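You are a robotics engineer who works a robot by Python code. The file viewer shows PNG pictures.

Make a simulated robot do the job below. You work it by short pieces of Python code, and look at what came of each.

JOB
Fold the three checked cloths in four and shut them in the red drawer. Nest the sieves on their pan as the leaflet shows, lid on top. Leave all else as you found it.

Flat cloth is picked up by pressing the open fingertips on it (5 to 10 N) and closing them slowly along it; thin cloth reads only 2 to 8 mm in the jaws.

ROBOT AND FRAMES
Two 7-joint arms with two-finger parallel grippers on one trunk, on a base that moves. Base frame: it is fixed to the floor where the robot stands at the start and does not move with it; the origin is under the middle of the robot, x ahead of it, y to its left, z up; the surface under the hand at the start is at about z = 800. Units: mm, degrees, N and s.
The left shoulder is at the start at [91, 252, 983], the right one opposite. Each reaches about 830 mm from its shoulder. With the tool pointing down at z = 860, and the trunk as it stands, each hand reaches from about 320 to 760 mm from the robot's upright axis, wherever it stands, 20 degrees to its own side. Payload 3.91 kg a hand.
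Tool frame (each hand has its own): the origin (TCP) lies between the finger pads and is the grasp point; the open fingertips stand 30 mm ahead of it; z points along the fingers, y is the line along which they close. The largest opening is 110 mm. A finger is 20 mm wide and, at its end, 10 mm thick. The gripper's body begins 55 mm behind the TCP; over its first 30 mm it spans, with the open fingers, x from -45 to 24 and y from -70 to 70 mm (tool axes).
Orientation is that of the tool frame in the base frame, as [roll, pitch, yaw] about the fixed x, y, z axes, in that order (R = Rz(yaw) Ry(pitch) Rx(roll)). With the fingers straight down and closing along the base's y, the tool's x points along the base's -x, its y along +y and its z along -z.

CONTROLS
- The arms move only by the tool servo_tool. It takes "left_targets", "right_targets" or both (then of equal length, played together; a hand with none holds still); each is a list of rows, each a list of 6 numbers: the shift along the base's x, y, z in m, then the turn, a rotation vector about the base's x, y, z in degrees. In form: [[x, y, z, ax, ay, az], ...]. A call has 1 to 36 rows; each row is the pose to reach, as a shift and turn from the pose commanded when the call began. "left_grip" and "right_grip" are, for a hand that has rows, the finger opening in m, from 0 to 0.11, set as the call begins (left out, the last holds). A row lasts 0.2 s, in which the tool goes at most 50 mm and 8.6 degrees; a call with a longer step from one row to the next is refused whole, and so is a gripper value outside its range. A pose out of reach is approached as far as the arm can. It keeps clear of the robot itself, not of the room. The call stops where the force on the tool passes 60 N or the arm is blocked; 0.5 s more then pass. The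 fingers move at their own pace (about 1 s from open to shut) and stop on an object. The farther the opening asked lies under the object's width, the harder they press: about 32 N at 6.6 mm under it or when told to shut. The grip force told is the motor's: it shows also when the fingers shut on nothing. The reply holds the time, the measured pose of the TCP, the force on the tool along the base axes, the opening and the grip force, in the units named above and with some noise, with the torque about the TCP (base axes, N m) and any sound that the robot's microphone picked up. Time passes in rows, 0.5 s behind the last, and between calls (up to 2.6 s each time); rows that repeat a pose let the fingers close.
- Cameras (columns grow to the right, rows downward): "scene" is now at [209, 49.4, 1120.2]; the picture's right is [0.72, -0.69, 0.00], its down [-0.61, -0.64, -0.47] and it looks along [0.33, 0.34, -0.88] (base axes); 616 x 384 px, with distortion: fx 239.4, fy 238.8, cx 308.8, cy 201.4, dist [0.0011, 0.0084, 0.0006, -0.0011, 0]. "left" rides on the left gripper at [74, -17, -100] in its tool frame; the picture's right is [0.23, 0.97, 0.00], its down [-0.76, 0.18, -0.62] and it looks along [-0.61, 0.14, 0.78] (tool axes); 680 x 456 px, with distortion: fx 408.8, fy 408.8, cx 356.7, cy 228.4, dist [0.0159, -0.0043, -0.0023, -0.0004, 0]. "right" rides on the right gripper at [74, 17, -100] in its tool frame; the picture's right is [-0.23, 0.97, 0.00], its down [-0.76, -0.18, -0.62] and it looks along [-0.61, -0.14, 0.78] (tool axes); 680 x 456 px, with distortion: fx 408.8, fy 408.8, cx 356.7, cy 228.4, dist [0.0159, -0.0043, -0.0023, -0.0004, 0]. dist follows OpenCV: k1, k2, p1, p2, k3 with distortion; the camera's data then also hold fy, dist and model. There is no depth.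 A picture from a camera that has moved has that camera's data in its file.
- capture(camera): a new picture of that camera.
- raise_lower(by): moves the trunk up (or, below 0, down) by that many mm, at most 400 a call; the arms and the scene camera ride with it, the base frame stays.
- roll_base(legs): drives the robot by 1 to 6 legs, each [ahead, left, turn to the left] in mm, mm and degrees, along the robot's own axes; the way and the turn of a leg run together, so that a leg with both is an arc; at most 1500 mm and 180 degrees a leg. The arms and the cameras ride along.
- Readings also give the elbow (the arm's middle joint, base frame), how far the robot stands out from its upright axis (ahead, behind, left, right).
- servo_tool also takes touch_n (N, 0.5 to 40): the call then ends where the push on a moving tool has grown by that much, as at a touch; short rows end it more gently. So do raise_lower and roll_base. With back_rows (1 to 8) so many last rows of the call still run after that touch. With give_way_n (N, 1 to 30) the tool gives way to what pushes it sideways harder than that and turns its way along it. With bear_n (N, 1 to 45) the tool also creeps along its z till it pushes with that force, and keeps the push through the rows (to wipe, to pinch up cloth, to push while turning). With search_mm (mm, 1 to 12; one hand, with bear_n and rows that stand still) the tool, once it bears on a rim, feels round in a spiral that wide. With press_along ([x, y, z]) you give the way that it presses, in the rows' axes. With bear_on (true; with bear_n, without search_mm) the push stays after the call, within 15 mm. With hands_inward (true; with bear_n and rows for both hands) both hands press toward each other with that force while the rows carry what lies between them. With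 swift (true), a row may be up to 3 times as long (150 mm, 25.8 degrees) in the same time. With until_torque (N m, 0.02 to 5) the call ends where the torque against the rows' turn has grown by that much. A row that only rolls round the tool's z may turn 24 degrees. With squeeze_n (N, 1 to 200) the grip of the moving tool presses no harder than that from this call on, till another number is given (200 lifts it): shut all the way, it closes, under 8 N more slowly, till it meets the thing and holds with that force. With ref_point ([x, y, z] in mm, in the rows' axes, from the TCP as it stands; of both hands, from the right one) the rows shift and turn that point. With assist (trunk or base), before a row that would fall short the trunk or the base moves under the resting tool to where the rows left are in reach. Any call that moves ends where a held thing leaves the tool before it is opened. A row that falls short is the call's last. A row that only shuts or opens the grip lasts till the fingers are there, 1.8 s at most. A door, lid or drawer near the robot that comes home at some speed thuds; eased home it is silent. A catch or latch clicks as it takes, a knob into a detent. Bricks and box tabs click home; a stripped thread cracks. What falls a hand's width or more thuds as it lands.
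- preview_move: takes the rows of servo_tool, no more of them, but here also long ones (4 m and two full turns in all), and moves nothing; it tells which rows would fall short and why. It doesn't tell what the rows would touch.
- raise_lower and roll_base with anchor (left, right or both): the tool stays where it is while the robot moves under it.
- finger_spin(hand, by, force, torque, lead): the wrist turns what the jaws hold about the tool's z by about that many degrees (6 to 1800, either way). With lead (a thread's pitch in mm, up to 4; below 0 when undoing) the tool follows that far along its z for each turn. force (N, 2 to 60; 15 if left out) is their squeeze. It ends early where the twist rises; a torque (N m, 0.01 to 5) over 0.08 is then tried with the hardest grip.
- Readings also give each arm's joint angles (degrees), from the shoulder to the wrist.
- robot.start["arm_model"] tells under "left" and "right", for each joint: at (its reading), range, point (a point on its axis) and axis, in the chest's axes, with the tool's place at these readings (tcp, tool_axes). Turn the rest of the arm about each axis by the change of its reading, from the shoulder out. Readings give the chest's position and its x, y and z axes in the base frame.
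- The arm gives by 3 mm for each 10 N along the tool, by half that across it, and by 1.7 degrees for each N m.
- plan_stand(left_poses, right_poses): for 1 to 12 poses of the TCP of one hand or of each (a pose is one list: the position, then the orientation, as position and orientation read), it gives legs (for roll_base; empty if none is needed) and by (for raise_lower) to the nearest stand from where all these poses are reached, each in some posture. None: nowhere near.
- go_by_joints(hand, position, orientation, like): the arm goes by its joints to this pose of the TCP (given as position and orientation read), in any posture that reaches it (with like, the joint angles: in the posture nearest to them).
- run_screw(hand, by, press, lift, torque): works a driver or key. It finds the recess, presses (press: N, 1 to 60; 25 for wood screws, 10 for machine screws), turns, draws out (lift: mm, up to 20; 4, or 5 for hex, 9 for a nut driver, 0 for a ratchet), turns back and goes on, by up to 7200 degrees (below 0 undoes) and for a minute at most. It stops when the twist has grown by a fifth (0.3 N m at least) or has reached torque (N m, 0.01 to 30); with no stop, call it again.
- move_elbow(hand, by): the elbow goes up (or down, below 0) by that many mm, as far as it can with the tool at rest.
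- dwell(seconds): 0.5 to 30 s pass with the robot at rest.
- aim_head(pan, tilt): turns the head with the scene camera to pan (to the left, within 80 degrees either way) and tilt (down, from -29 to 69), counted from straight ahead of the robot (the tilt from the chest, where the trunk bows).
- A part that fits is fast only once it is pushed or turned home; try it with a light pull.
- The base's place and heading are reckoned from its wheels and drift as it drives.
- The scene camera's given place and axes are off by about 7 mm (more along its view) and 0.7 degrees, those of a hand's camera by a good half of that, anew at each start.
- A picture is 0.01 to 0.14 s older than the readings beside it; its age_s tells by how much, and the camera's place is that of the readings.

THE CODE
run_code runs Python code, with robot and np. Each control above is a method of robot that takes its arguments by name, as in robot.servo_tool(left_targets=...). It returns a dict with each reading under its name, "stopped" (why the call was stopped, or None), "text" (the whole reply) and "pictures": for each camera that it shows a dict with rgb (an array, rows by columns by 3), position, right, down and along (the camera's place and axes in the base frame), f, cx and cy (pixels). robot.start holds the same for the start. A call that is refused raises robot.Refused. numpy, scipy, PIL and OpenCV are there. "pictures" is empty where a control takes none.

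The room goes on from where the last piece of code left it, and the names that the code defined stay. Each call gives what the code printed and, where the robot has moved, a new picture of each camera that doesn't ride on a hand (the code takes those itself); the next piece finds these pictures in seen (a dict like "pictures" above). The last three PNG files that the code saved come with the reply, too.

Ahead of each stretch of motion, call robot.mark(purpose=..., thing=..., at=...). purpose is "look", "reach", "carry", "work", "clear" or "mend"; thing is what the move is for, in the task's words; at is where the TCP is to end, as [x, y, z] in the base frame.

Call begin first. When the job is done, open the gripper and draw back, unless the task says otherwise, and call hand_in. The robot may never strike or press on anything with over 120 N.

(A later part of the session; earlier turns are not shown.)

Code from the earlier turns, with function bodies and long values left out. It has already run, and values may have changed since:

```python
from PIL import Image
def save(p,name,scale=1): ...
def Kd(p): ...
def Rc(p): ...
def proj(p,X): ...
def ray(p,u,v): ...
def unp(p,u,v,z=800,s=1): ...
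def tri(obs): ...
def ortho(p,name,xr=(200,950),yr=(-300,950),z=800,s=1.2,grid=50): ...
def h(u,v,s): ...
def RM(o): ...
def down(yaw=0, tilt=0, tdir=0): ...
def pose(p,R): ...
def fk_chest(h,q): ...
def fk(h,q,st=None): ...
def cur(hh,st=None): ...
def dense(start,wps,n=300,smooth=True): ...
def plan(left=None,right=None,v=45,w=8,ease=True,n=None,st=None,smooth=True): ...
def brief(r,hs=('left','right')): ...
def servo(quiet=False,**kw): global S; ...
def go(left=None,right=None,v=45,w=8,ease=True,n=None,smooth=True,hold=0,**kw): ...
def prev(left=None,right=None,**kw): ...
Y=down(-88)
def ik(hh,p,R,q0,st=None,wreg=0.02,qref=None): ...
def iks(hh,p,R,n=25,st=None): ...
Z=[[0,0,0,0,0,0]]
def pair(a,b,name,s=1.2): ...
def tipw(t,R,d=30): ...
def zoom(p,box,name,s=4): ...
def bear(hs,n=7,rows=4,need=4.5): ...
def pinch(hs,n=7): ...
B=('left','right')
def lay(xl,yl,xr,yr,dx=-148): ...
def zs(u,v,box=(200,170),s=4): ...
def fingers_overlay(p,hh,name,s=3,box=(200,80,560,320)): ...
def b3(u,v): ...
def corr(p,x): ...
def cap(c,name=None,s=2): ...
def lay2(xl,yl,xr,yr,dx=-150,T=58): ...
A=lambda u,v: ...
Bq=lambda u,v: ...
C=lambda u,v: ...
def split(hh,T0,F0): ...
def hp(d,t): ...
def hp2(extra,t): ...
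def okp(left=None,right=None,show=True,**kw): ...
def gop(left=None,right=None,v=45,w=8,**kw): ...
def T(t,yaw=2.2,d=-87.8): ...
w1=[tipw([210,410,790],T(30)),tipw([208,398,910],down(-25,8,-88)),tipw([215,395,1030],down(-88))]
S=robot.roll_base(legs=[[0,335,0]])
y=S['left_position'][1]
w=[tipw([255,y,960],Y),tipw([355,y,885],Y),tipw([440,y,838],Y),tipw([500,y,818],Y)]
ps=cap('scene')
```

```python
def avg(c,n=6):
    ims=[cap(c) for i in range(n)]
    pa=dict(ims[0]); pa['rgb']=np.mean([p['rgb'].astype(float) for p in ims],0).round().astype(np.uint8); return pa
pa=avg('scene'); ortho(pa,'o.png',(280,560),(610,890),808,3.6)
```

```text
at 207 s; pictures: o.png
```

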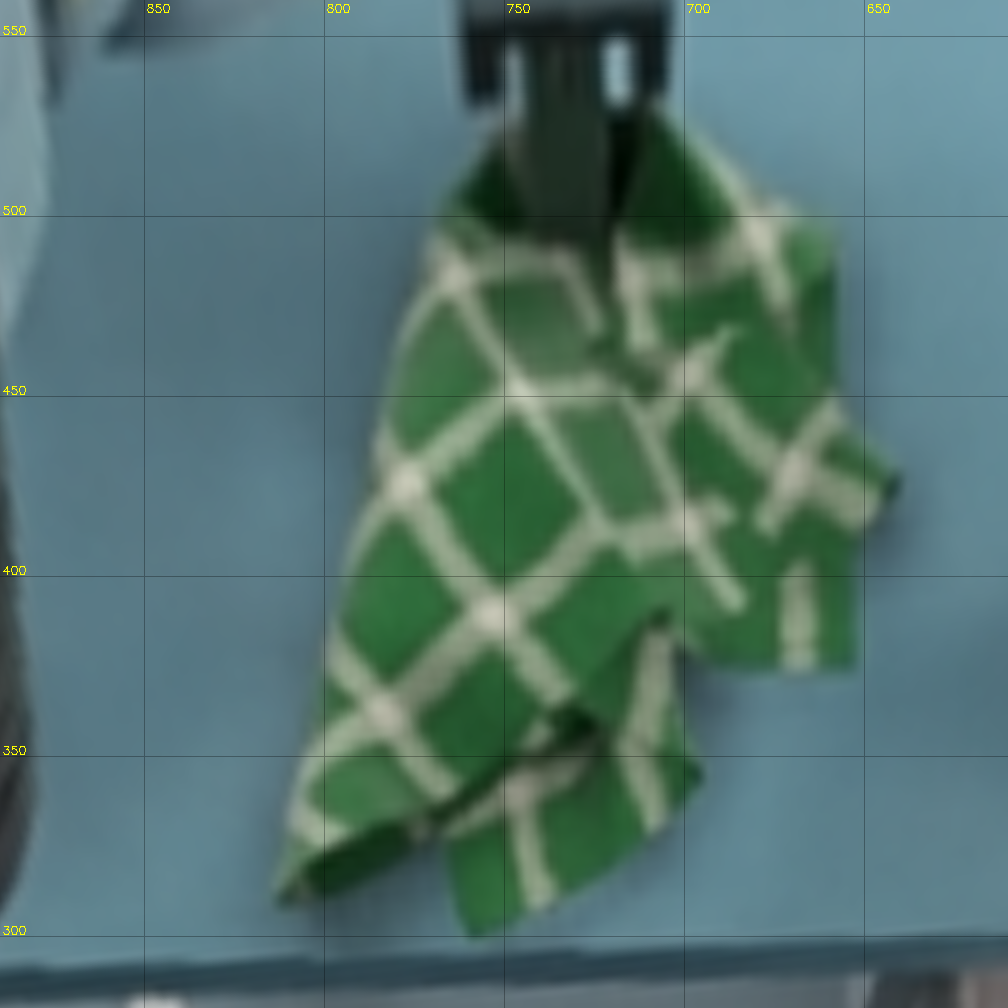

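```python
robot.mark(purpose='mend',thing='green checked cloth (reach for two corners)',at=[345,810,925])
servo(quiet=True,left_targets=[[0,0,.002,0,0,0],[0,0,.008,0,0,0]],left_grip=.03)
L=[([492,730,900],Y),([420,780,935],down(-70)),([345,815,930],down(-50))]
R=[([405,520,935],down(-45)),([425,610,930],down(0,10,90))]
gop(left=L,right=R,left_grip=.05,right_grip=.05)
pl=avg('left',3); pr=avg('right',3); save(pl,'l.png',1.5); save(pr,'r.png',1.5)
```

```text
t=210.6 stopped=None
 left p=[346.1, 814.0, 930.4] o=[-180.0, -0.1, 129.9] F=[0.0, -0.2, 0.0] w=49.6 gf=0.1 q=[126, 26, -109, 99, 98, -75, 20]
 right p=[425.2, 610.0, 930.8] o=[170.1, 0.0, -179.9] F=[0.3, -0.1, 0.6] w=50.2 gf=0.0 q=[122, 25, -105, 81, -76, 70, -127]
 left joints allow a turn about the tool's z of: [190.0, -150.0] | right joints allow a turn about the tool's z of: [310.0, -40.0]
at 211 s; pictures: scene, l.png, r.png
```

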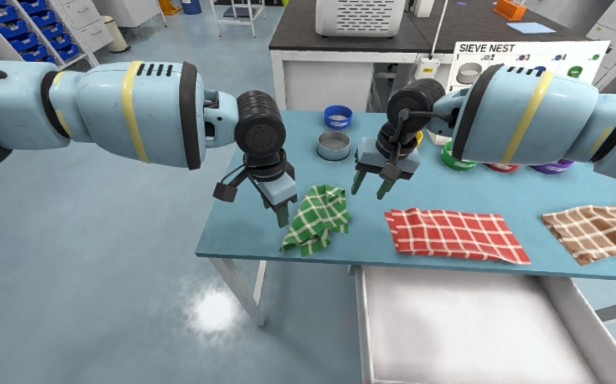

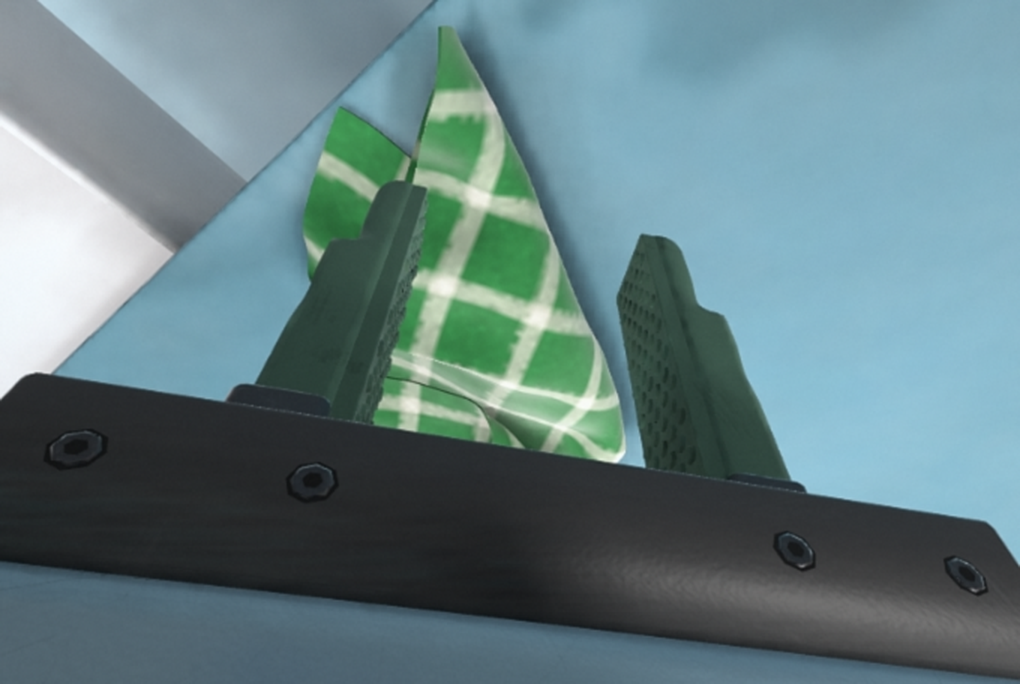

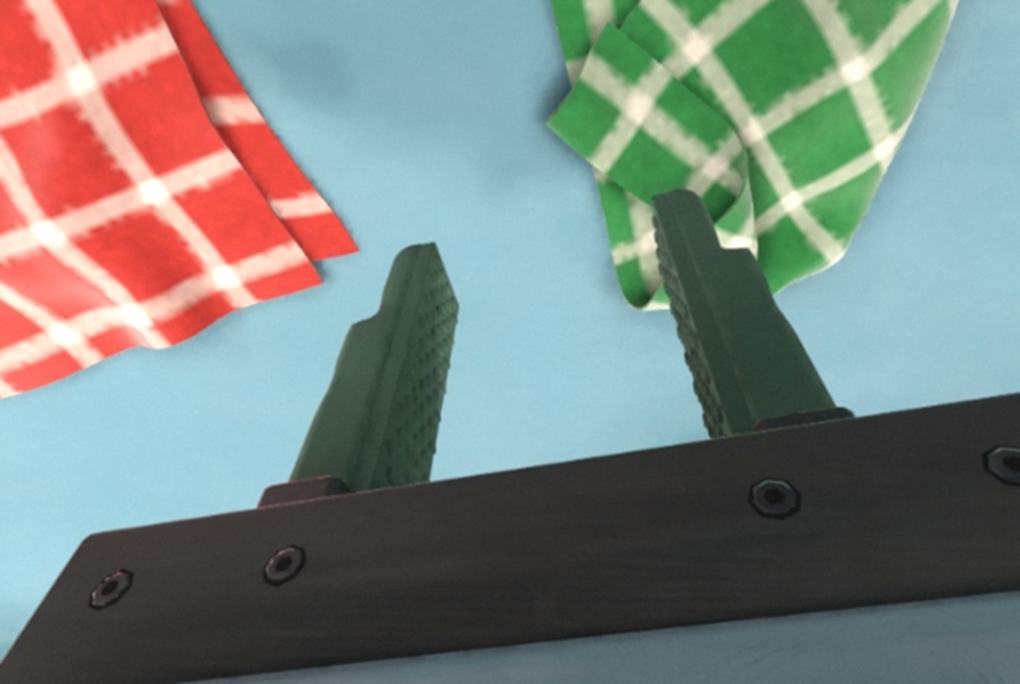

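```python
pa=avg('scene',8)
a=ortho(pa,None,(280,560),(610,850),812,2.6); b=ortho(pl,None,(280,560),(610,850),812,2.6); c=ortho(pr,None,(280,560),(610,850),812,2.6)
Image.fromarray(np.hstack([b,a,c])).save('o.png')
zoom(pa,(270,175,360,265),'s.png',10)
```

```text
at 211 s; pictures: o.png, s.png
```

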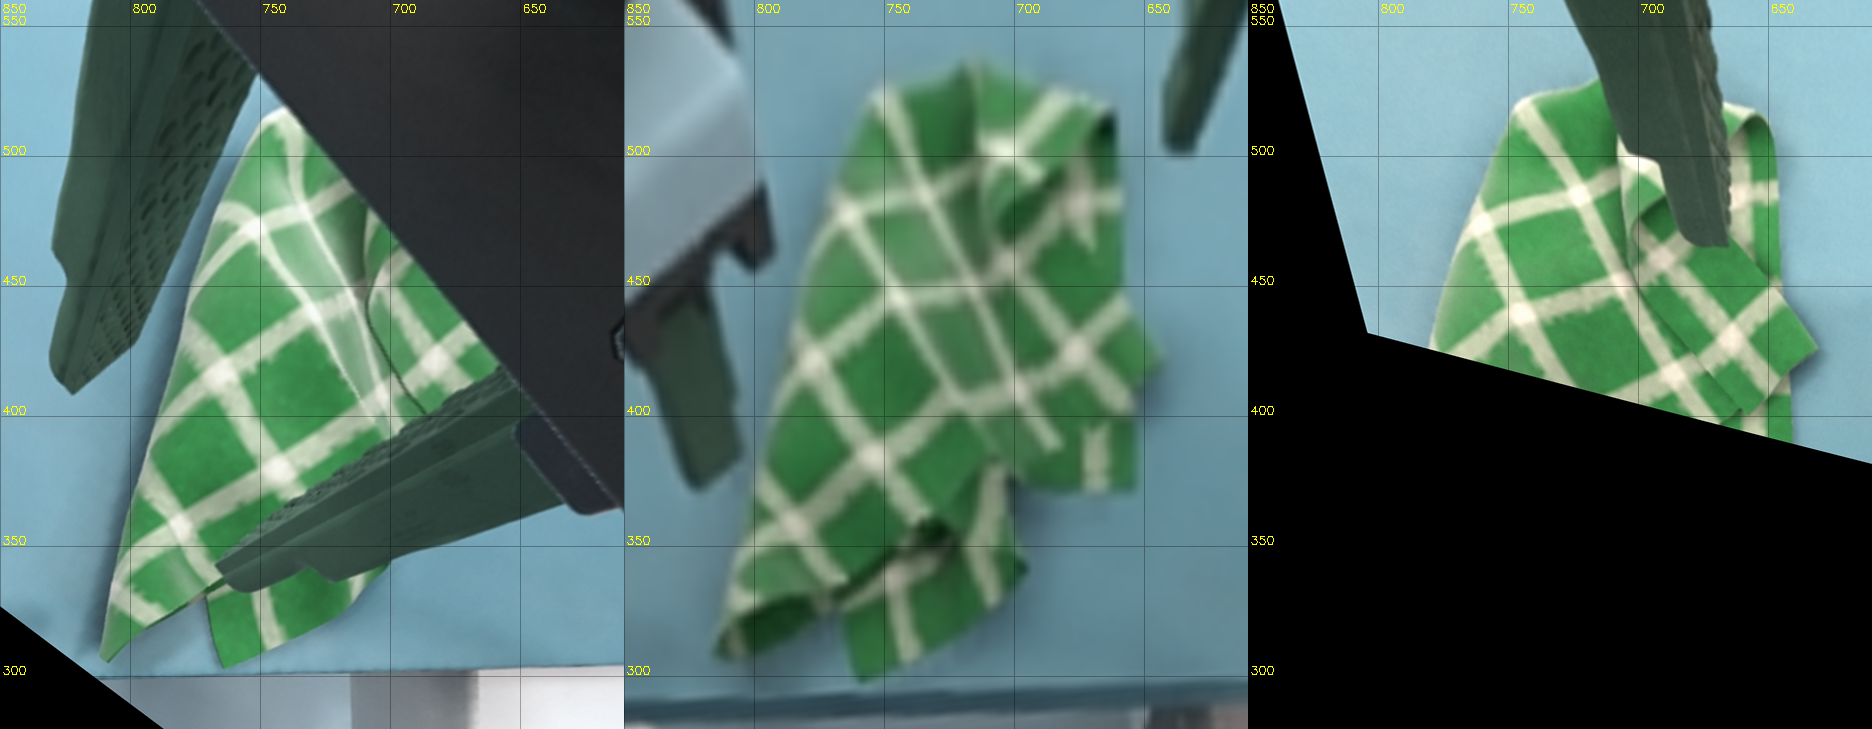

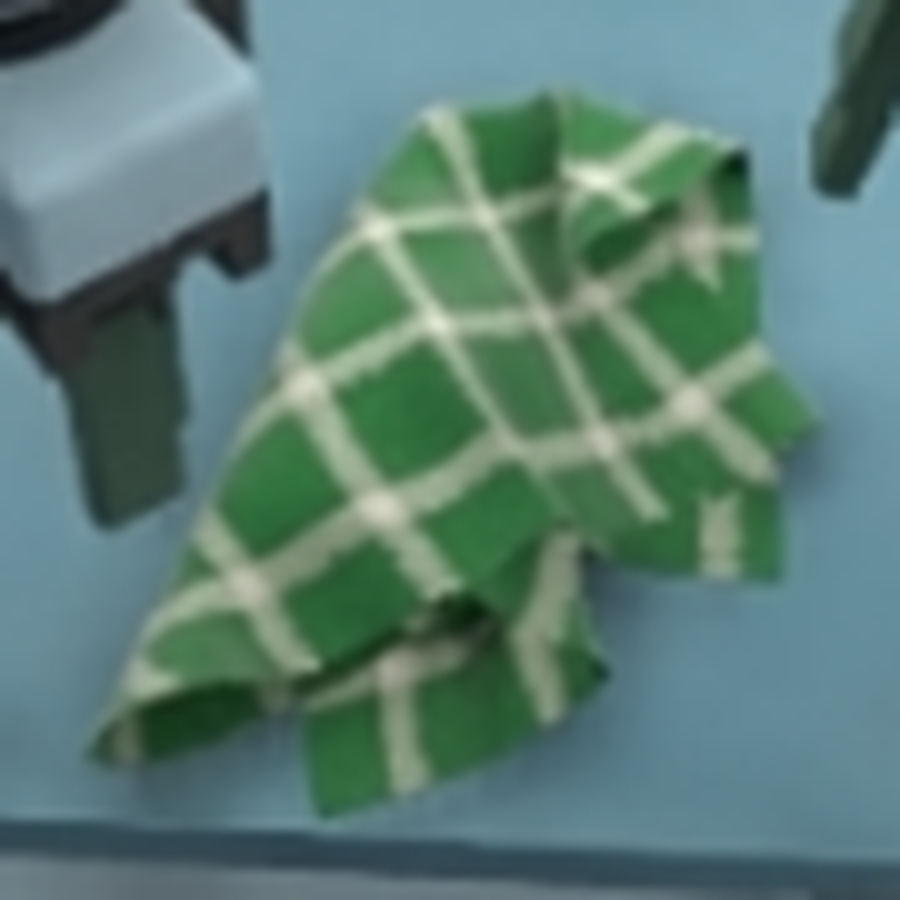

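```python
def sz(u,v,box,s): return (box[0]+(u+.5)/s-.5, box[1]+(v+.5)/s-.5)
bx=(270,175)
print('A',tri([(pr,*h(547,122,1.5)),(pa,*sz(820,425,bx,10))]))
print('Ax',tri([(pr,*h(640,103,1.5)),(pa,*sz(692,402,bx,10))]))
print('A2',tri([(pr,*h(595,165,1.5)),(pa,*sz(765,348,bx,10))]))
print('B',tri([(pl,*h(445,27,1.5)),(pa,*sz(88,758,bx,10))]))
print('Bx',tri([(pl,*h(478,198,1.5)),(pa,*sz(243,592,bx,10))]))
print('D',tri([(pl,*h(341,107,1.5)),(pa,*sz(320,820,bx,10))]))
print('Ax l/r',tri([(pr,*h(640,103,1.5)),(pl,*h(410,403,1.5))]))
```

```text
A (array([435.71713806, 636.71234948, 788.91386628]), [3.172035735123707, 3.17203573512381])
Ax (array([437.59360885, 672.48546753, 792.48171937]), [2.607883883162135, 2.6078838831624447])
A2 (array([457.40184493, 651.8721828 , 792.45937674]), [3.586254558948018, 3.586254558947702])
B (array([305.04231461, 812.90770753, 819.31847227]), [1.4212053921250716, 1.4212053921247063])
Bx (array([354.33127492, 783.73440909, 817.96358351]), [1.6755721350136075, 1.675572135013592])
D (array([303.70796876, 759.95621757, 800.15632051]), [0.8836014565698255, 0.8836014565696707])
Ax l/r (array([432.97290777, 669.23270983, 794.65535542]), [1.8630377145858623, 1.8630377145856711])
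at 211 s; pictures: none, as the robot has not moved
```

```python
robot.mark(purpose='mend',thing='green checked cloth (pinch two corners)',at=[427,639,833])
GL=down(-20); GR=down(0)
gop(left=[([322,806,875],GL),([319,804,836],GL)],right=[([427,636,875],GR),([427,639,838],GR)],v=35,left_grip=.044,right_grip=.048)
if bear(B,7):
    pl=cap('left'); pr=cap('right'); pair(pl,pr,'a.png')
    pinch(B)
pl=cap('left'); pr=cap('right'); pair(pl,pr,'b.png')
```

```text
t=212.8 stopped=None
 left p=[318.0, 804.7, 835.7] o=[-179.9, -0.1, 159.8] F=[-0.4, -0.1, 0.1] w=43.7 gf=0.1 q=[118, 23, -115, 101, 88, -66, 57]
 right p=[426.2, 638.7, 837.5] o=[179.9, -0.1, 179.8] F=[0.1, -0.1, 0.4] w=47.3 gf=0.0 q=[115, 13, -113, 71, -82, 68, -123]
 left joints allow a turn about the tool's z of: [230.0, -110.0] | right joints allow a turn about the tool's z of: [300.0, -50.0]
bear [9.2, 6.7] [828.3, 831.8]
t=214.9 stopped=None
 left p=[319.5, 805.9, 828.2] o=[179.6, 0.4, 159.8] F=[1.6, 4.0, 7.4] w=1.9 gf=31.9 q=[118, 23, -116, 100, 87, -65, 58]
 right p=[427.0, 639.7, 831.9] o=[179.7, 0.2, 179.8] F=[0.5, 1.2, 7.2] w=2.6 gf=31.6 q=[114, 13, -113, 70, -83, 68, -123]
 left joints allow a turn about the tool's z of: [230.0, -110.0] | right joints allow a turn about the tool's z of: [300.0, -40.0]
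at 215 s; pictures: scene, a.png, b.png
```

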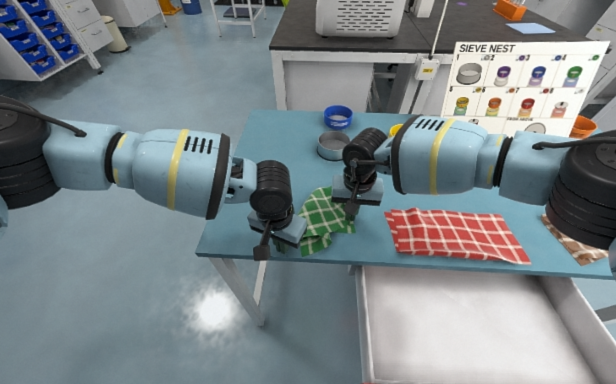

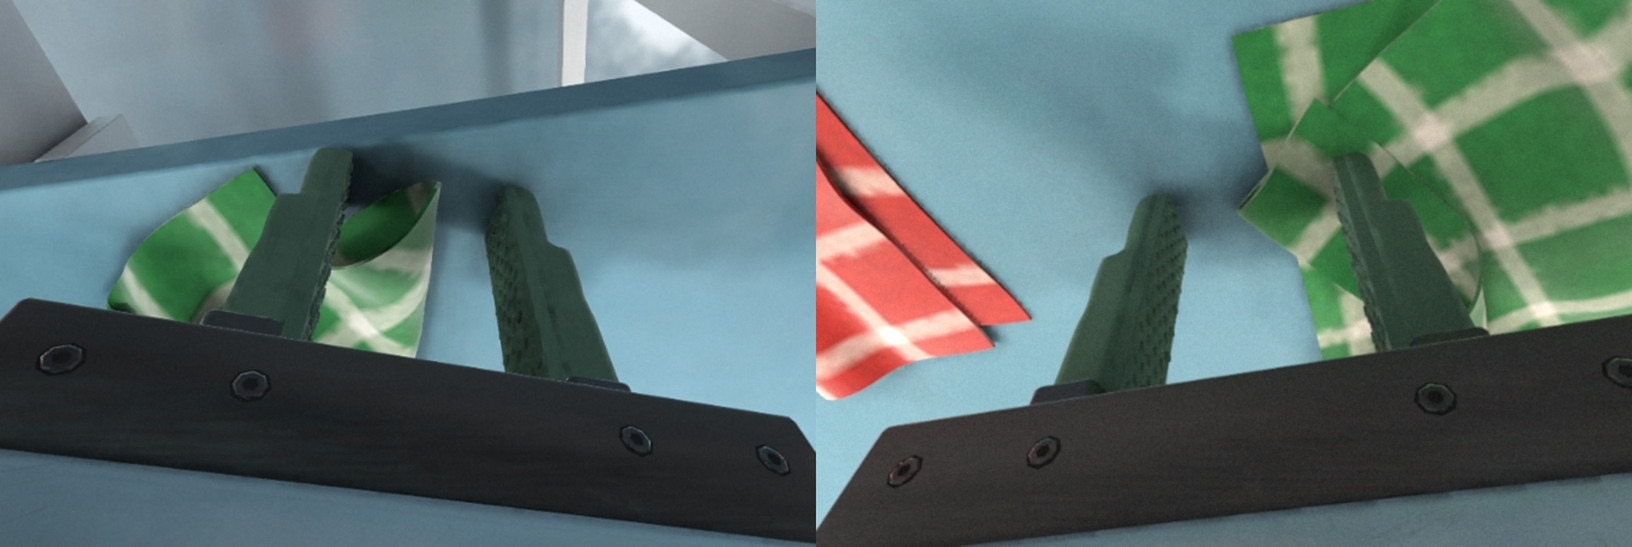

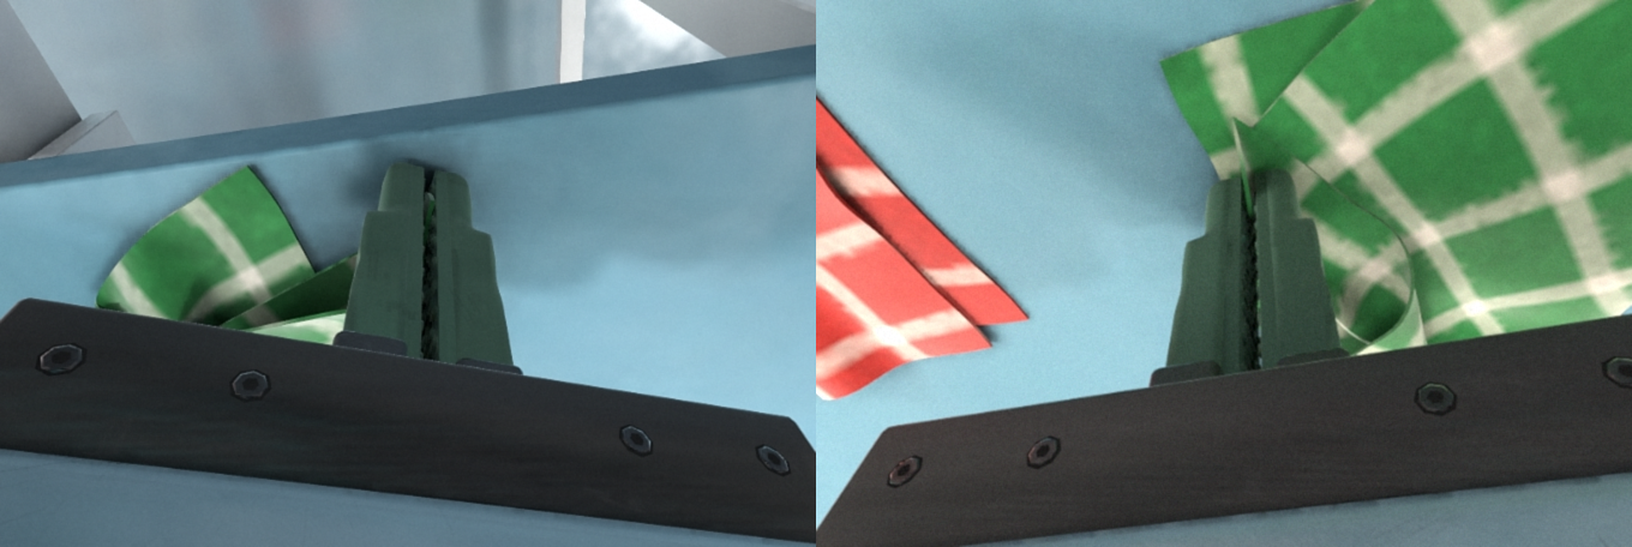

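```python
robot.mark(purpose='mend',thing='green checked cloth (hang it by two corners)',at=[400,845,1000])
gop(left=[([335,815,880],GL),([400,845,1000],down(-55))],right=[([425,636,880],GR),([420,630,1000],down(-45))],v=35)
ps=cap('scene'); zoom(ps,(190,90,430,290),'s.png',4.5)
pl=cap('left'); pr=cap('right'); pair(pl,pr,'b.png')
```

```text
t=217.2 stopped=None
 left p=[398.9, 842.0, 998.2] o=[-179.2, -0.1, 124.9] F=[0.5, -7.1, -1.3] w=1.9 gf=32.3 q=[129, 26, -104, 87, 104, -83, 3]
 right p=[419.2, 631.2, 998.8] o=[179.9, -0.6, 135.3] F=[-0.5, 6.8, 1.6] w=2.6 gf=32.0 q=[132, 17, -109, 78, -71, 80, -78]
 left joints allow a turn about the tool's z of: [170.0, -180.0] | right joints allow a turn about the tool's z of: [260.0, -90.0]
at 218 s; pictures: scene, s.png, b.png
```

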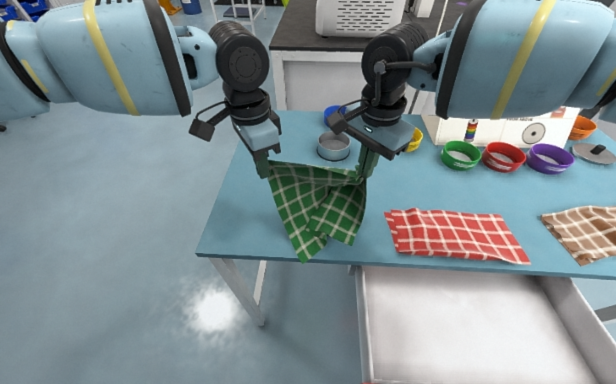

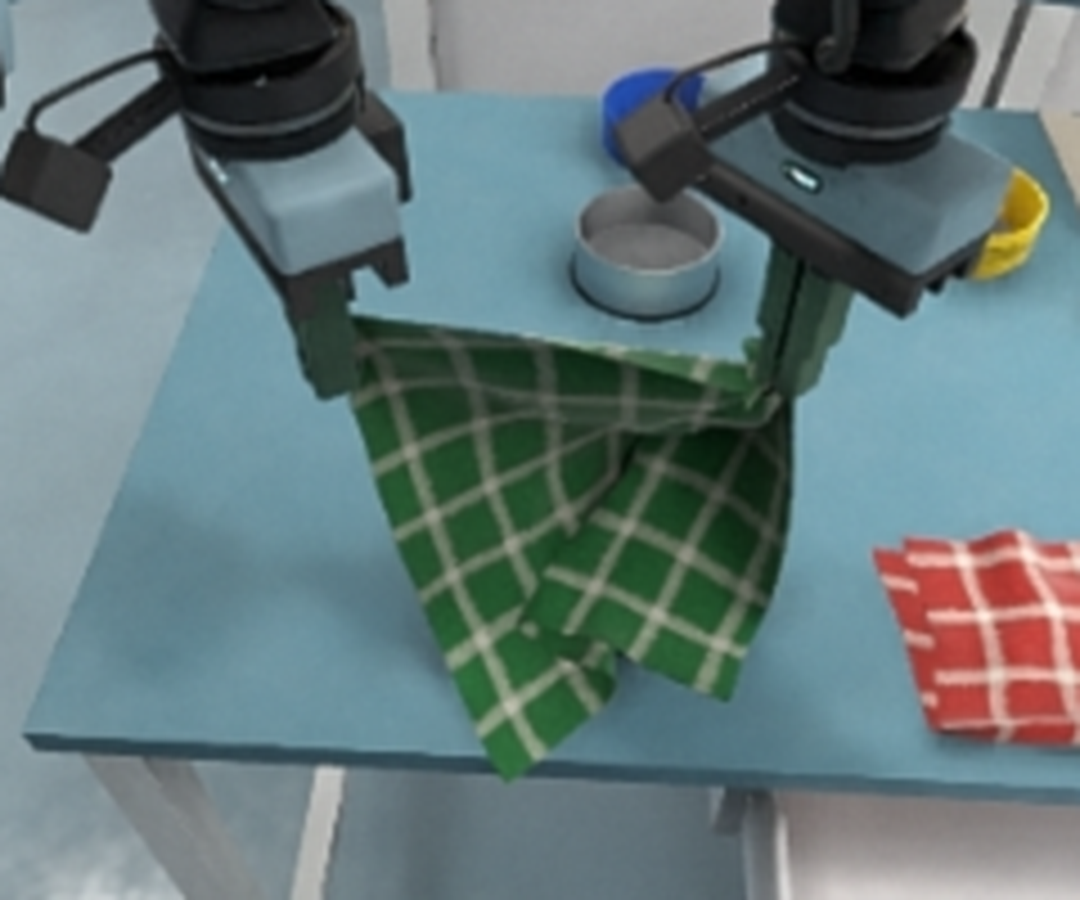

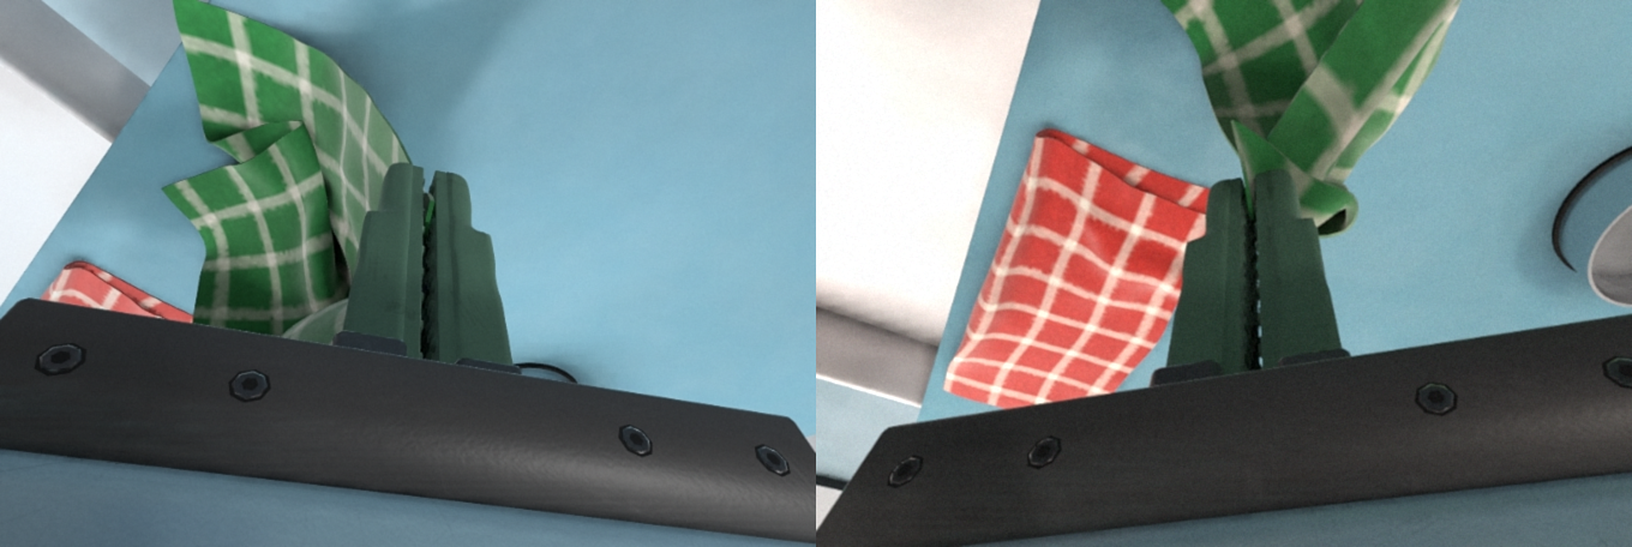

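```python
pr=avg('right',4); zoom(pr,(260,0,560,230),'r.png',4)
pa=avg('scene',10); zoom(pa,(300,145,390,215),'s.png',12)
pl=avg('left',4); zoom(pl,(110,0,410,300),'l.png',3)
```

```text
at 218 s; pictures: r.png, s.png, l.png
```

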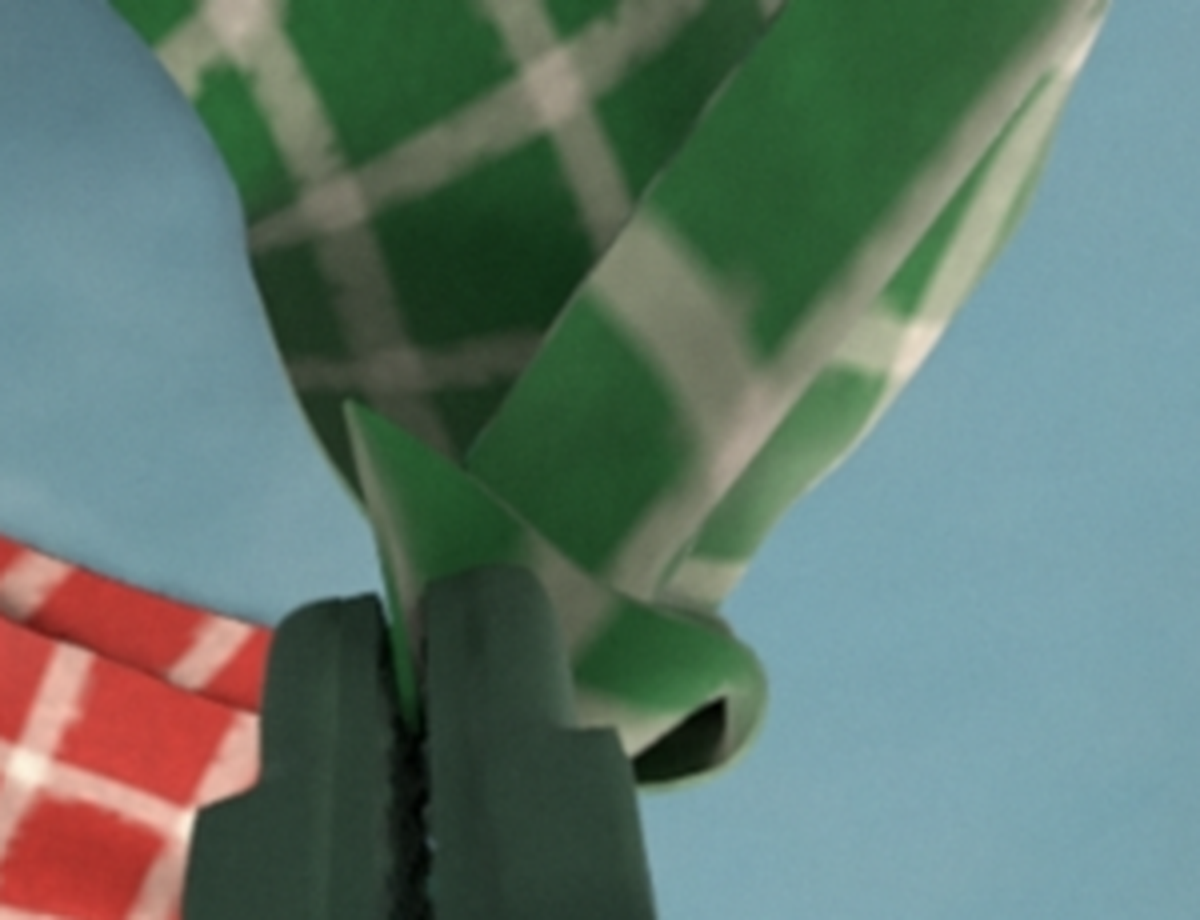

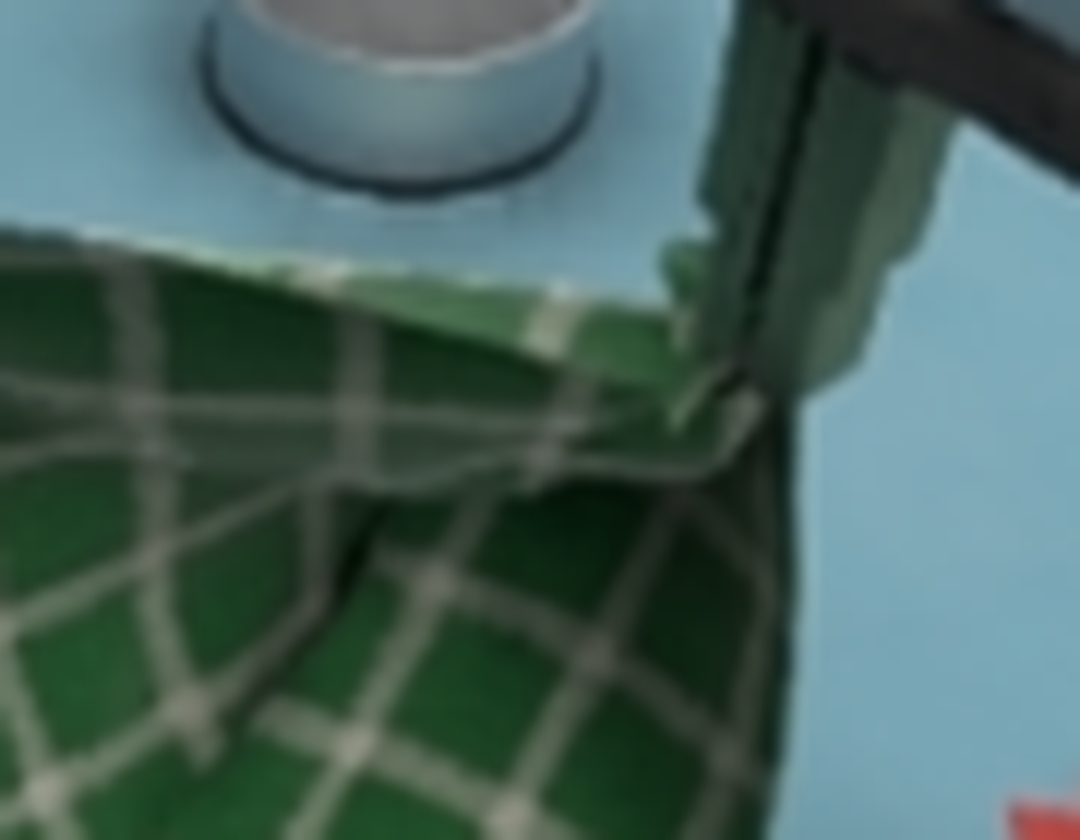

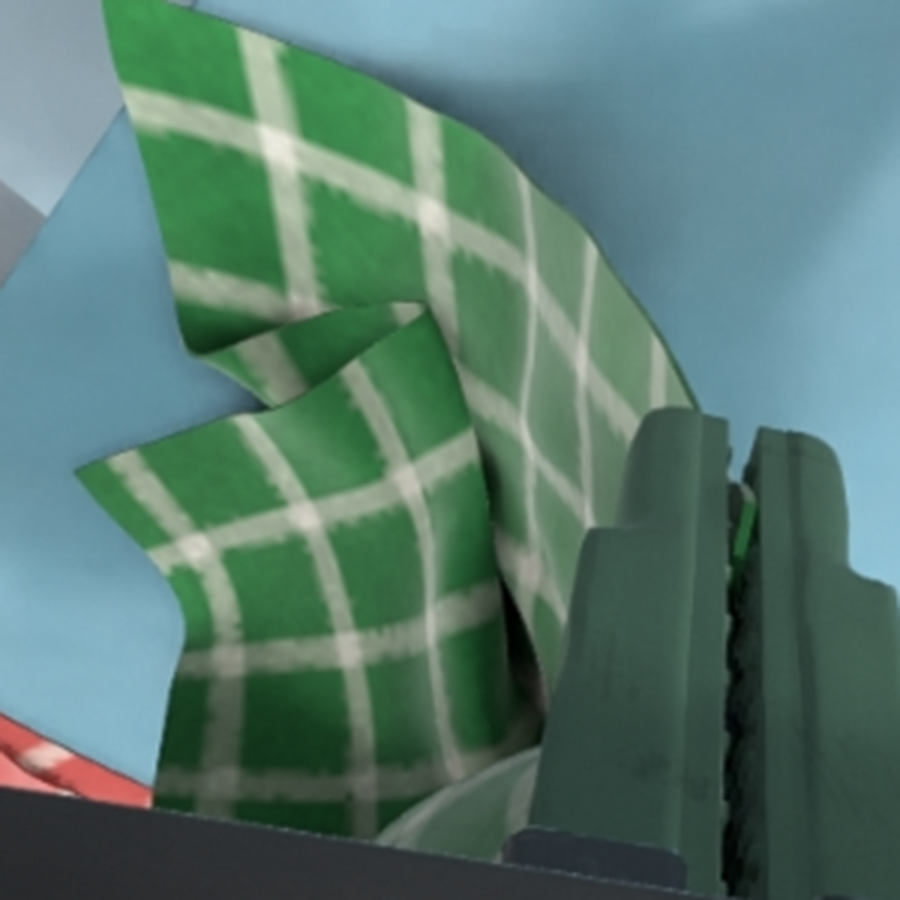

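```python
robot.mark(purpose='mend',thing='green checked cloth (let the extra ply slip)',at=[421,605,999])
servo(right_targets=Z*2,right_grip=0,squeeze_n=3)
brief(S)
pr=cap('right'); 
servo(right_targets=[[0,-.006,0,0,0,0],[0,-.013,0,0,0,0],[0,-.02,0,0,0,0]],right_grip=0); brief(S)
pr2=cap('right'); pair(pr,pr2,'b.png')
ps=cap('scene'); zoom(ps,(190,90,430,290),'s.png',4.5)
```

```text
t=218.1 stopped=None
 right p=[419.2, 631.0, 999.0] o=[179.8, -0.6, 135.3] F=[-0.5, 6.1, 1.2] w=3.2 gf=5.0 q=[132, 17, -109, 78, -71, 80, -78]
 right joints allow a turn about the tool's z of: [260.0, -90.0]
t=218.1 stopped=None
 left p=[398.7, 842.1, 998.4] o=[-179.2, -0.2, 124.9] F=[0.6, -6.4, -1.2] w=1.9 gf=31.7 q=[129, 26, -104, 87, 104, -83, 3]
 right p=[419.2, 631.0, 999.0] o=[179.8, -0.6, 135.3] F=[-0.5, 6.1, 1.2] w=3.2 gf=5.0 q=[132, 17, -109, 78, -71, 80, -78]
 right joints allow a turn about the tool's z of: [260.0, -90.0]
t=219.6 stopped=None
 right p=[419.6, 608.6, 996.6] o=[-179.8, -0.1, 135.0] F=[0.2, 0.9, 0.4] w=2.7 gf=5.3 q=[132, 20, -109, 80, -72, 80, -79]
 right joints allow a turn about the tool's z of: [270.0, -90.0]
t=219.6 stopped=None
 left p=[398.8, 844.1, 997.6] o=[-179.3, -0.2, 125.3] F=[-0.2, -1.2, -0.2] w=1.9 gf=31.9 q=[129, 27, -104, 87, 103, -83, 3]
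 right p=[419.6, 608.6, 996.6] o=[-179.8, -0.1, 135.0] F=[0.2, 0.9, 0.4] w=2.7 gf=5.3 q=[132, 20, -109, 80, -72, 80, -79]
 right joints allow a turn about the tool's z of: [270.0, -90.0]
at 220 s; pictures: scene, b.png, s.png
```

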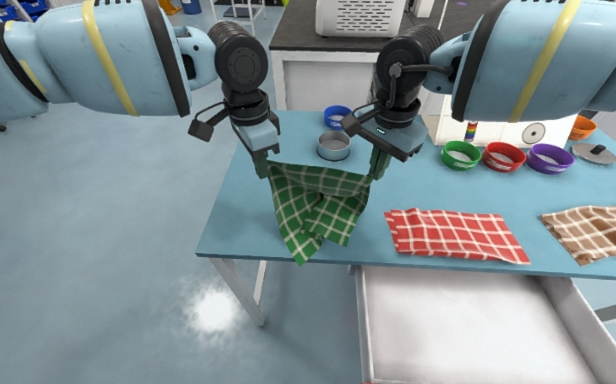

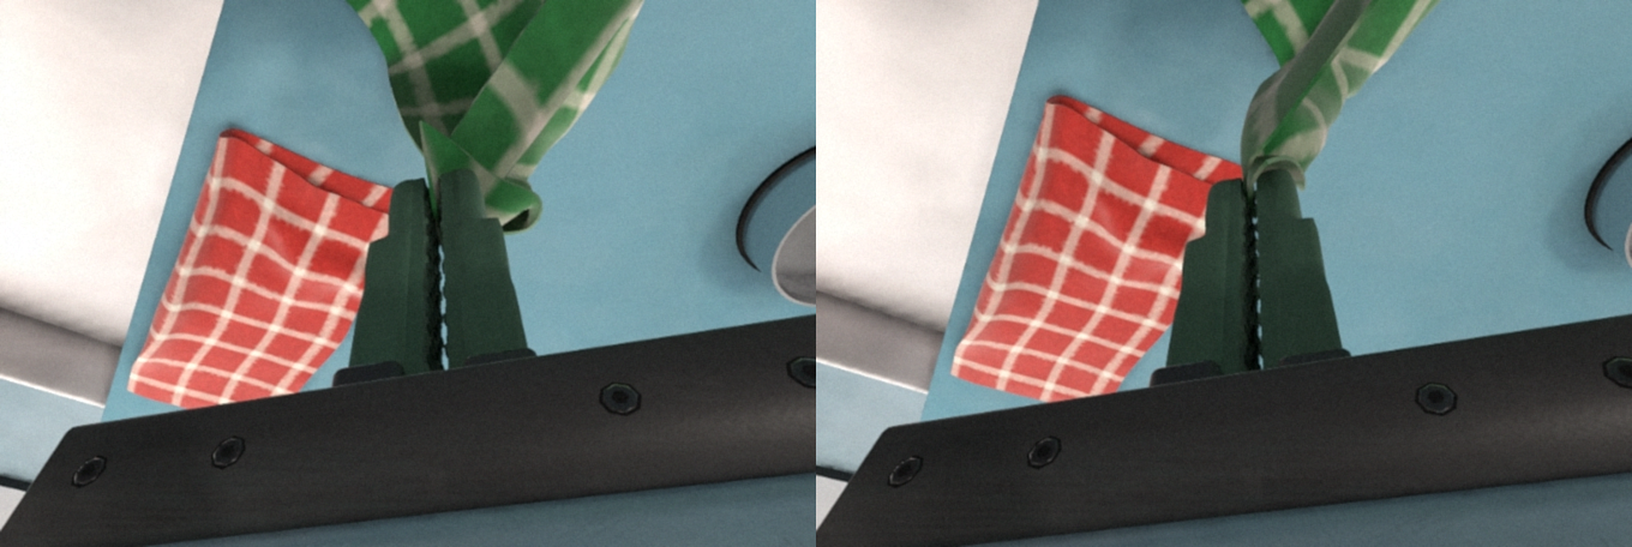

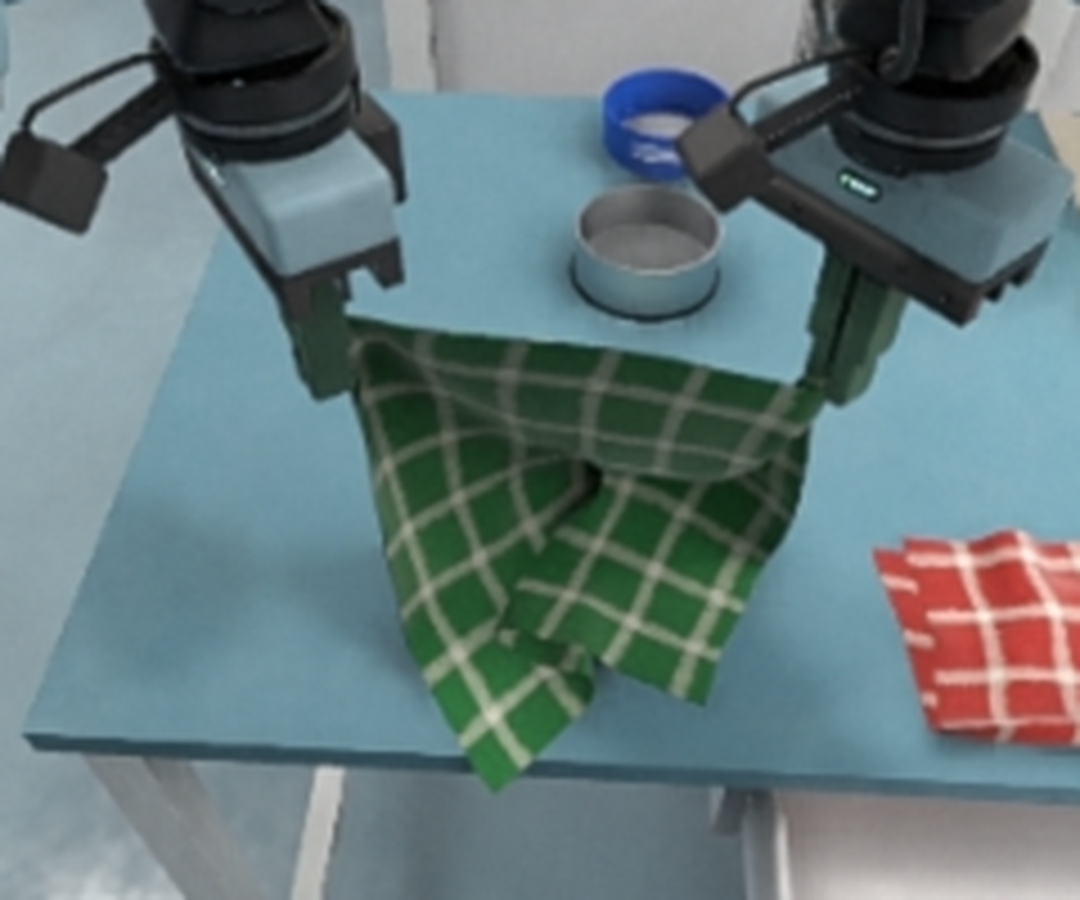

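```python
pr=avg('right',4); zoom(pr,(280,0,540,200),'r.png',4.5)
pa=avg('scene',10); zoom(pa,(255,145,390,275),'s.png',8)
```

```text
at 220 s; pictures: r.png, s.png
```

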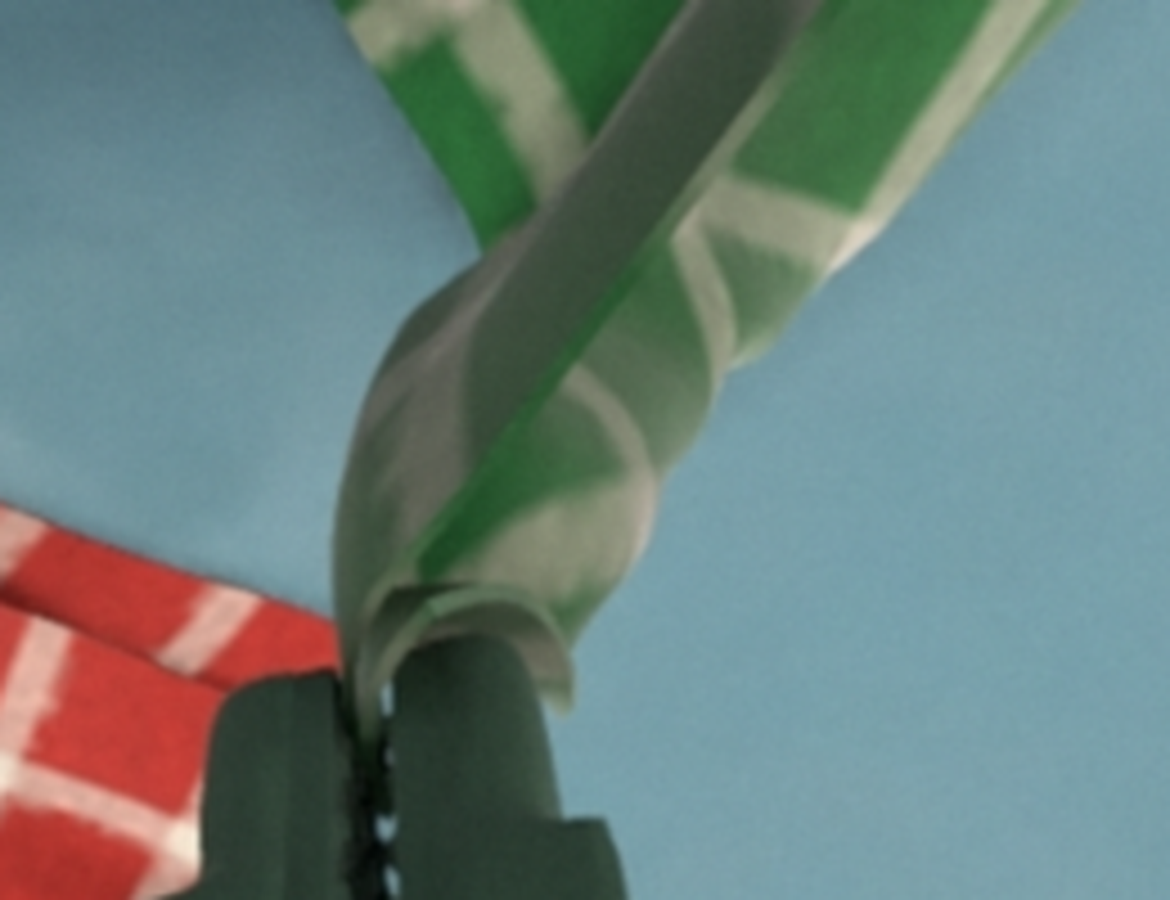

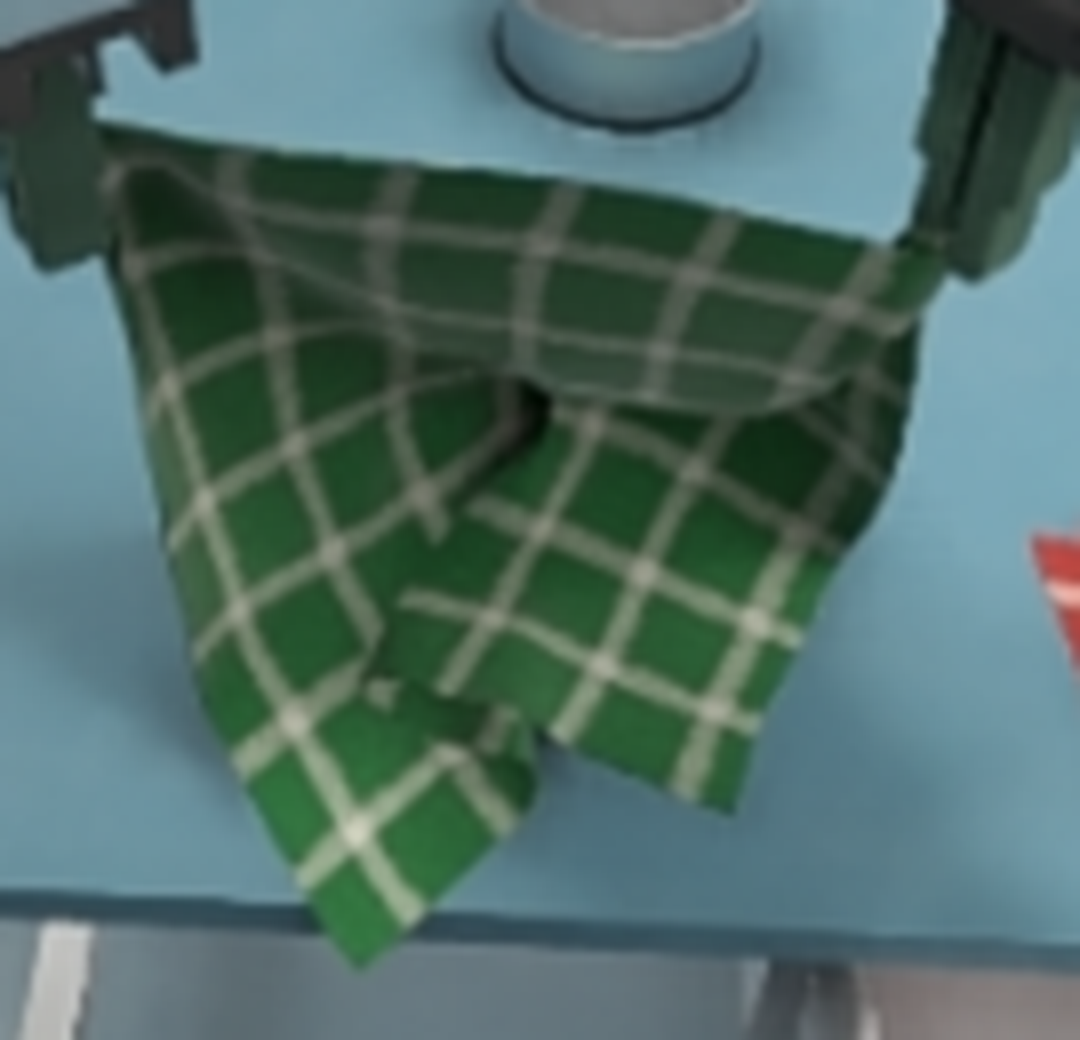

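```python
robot.mark(purpose='mend',thing='green checked cloth (hang it free)',at=[480,850,1135])
servo(quiet=True,right_targets=Z,right_grip=0,squeeze_n=200)
GL=down(-80,20,0); GR=down(-70,20,0)
L=[tipw([500,852,1110],GL)]; R=[tipw([500,617,1110],GR)]
gop(left=L,right=R,v=35)
ps=cap('scene'); zoom(ps,(190,40,430,290),'s.png',4)
pl=cap('left'); pr=cap('right'); pair(pl,pr,'b.png')
```

```text
t=221.8 stopped=None
 left p=[490.1, 851.9, 1138.8] o=[160.2, 3.1, 99.2] F=[-0.5, -0.6, 0.2] w=1.9 gf=31.4 q=[139, 22, -99, 73, 95, -84, -31]
 right p=[489.8, 617.3, 1138.1] o=[161.1, 6.7, 108.9] F=[0.2, 0.4, 0.4] w=2.0 gf=32.3 q=[144, 16, -108, 70, -77, 78, -58]
 left joints allow a turn about the tool's z of: [140.0, -200.0] | right joints allow a turn about the tool's z of: [240.0, -110.0]
at 222 s; pictures: scene, s.png, b.png
```

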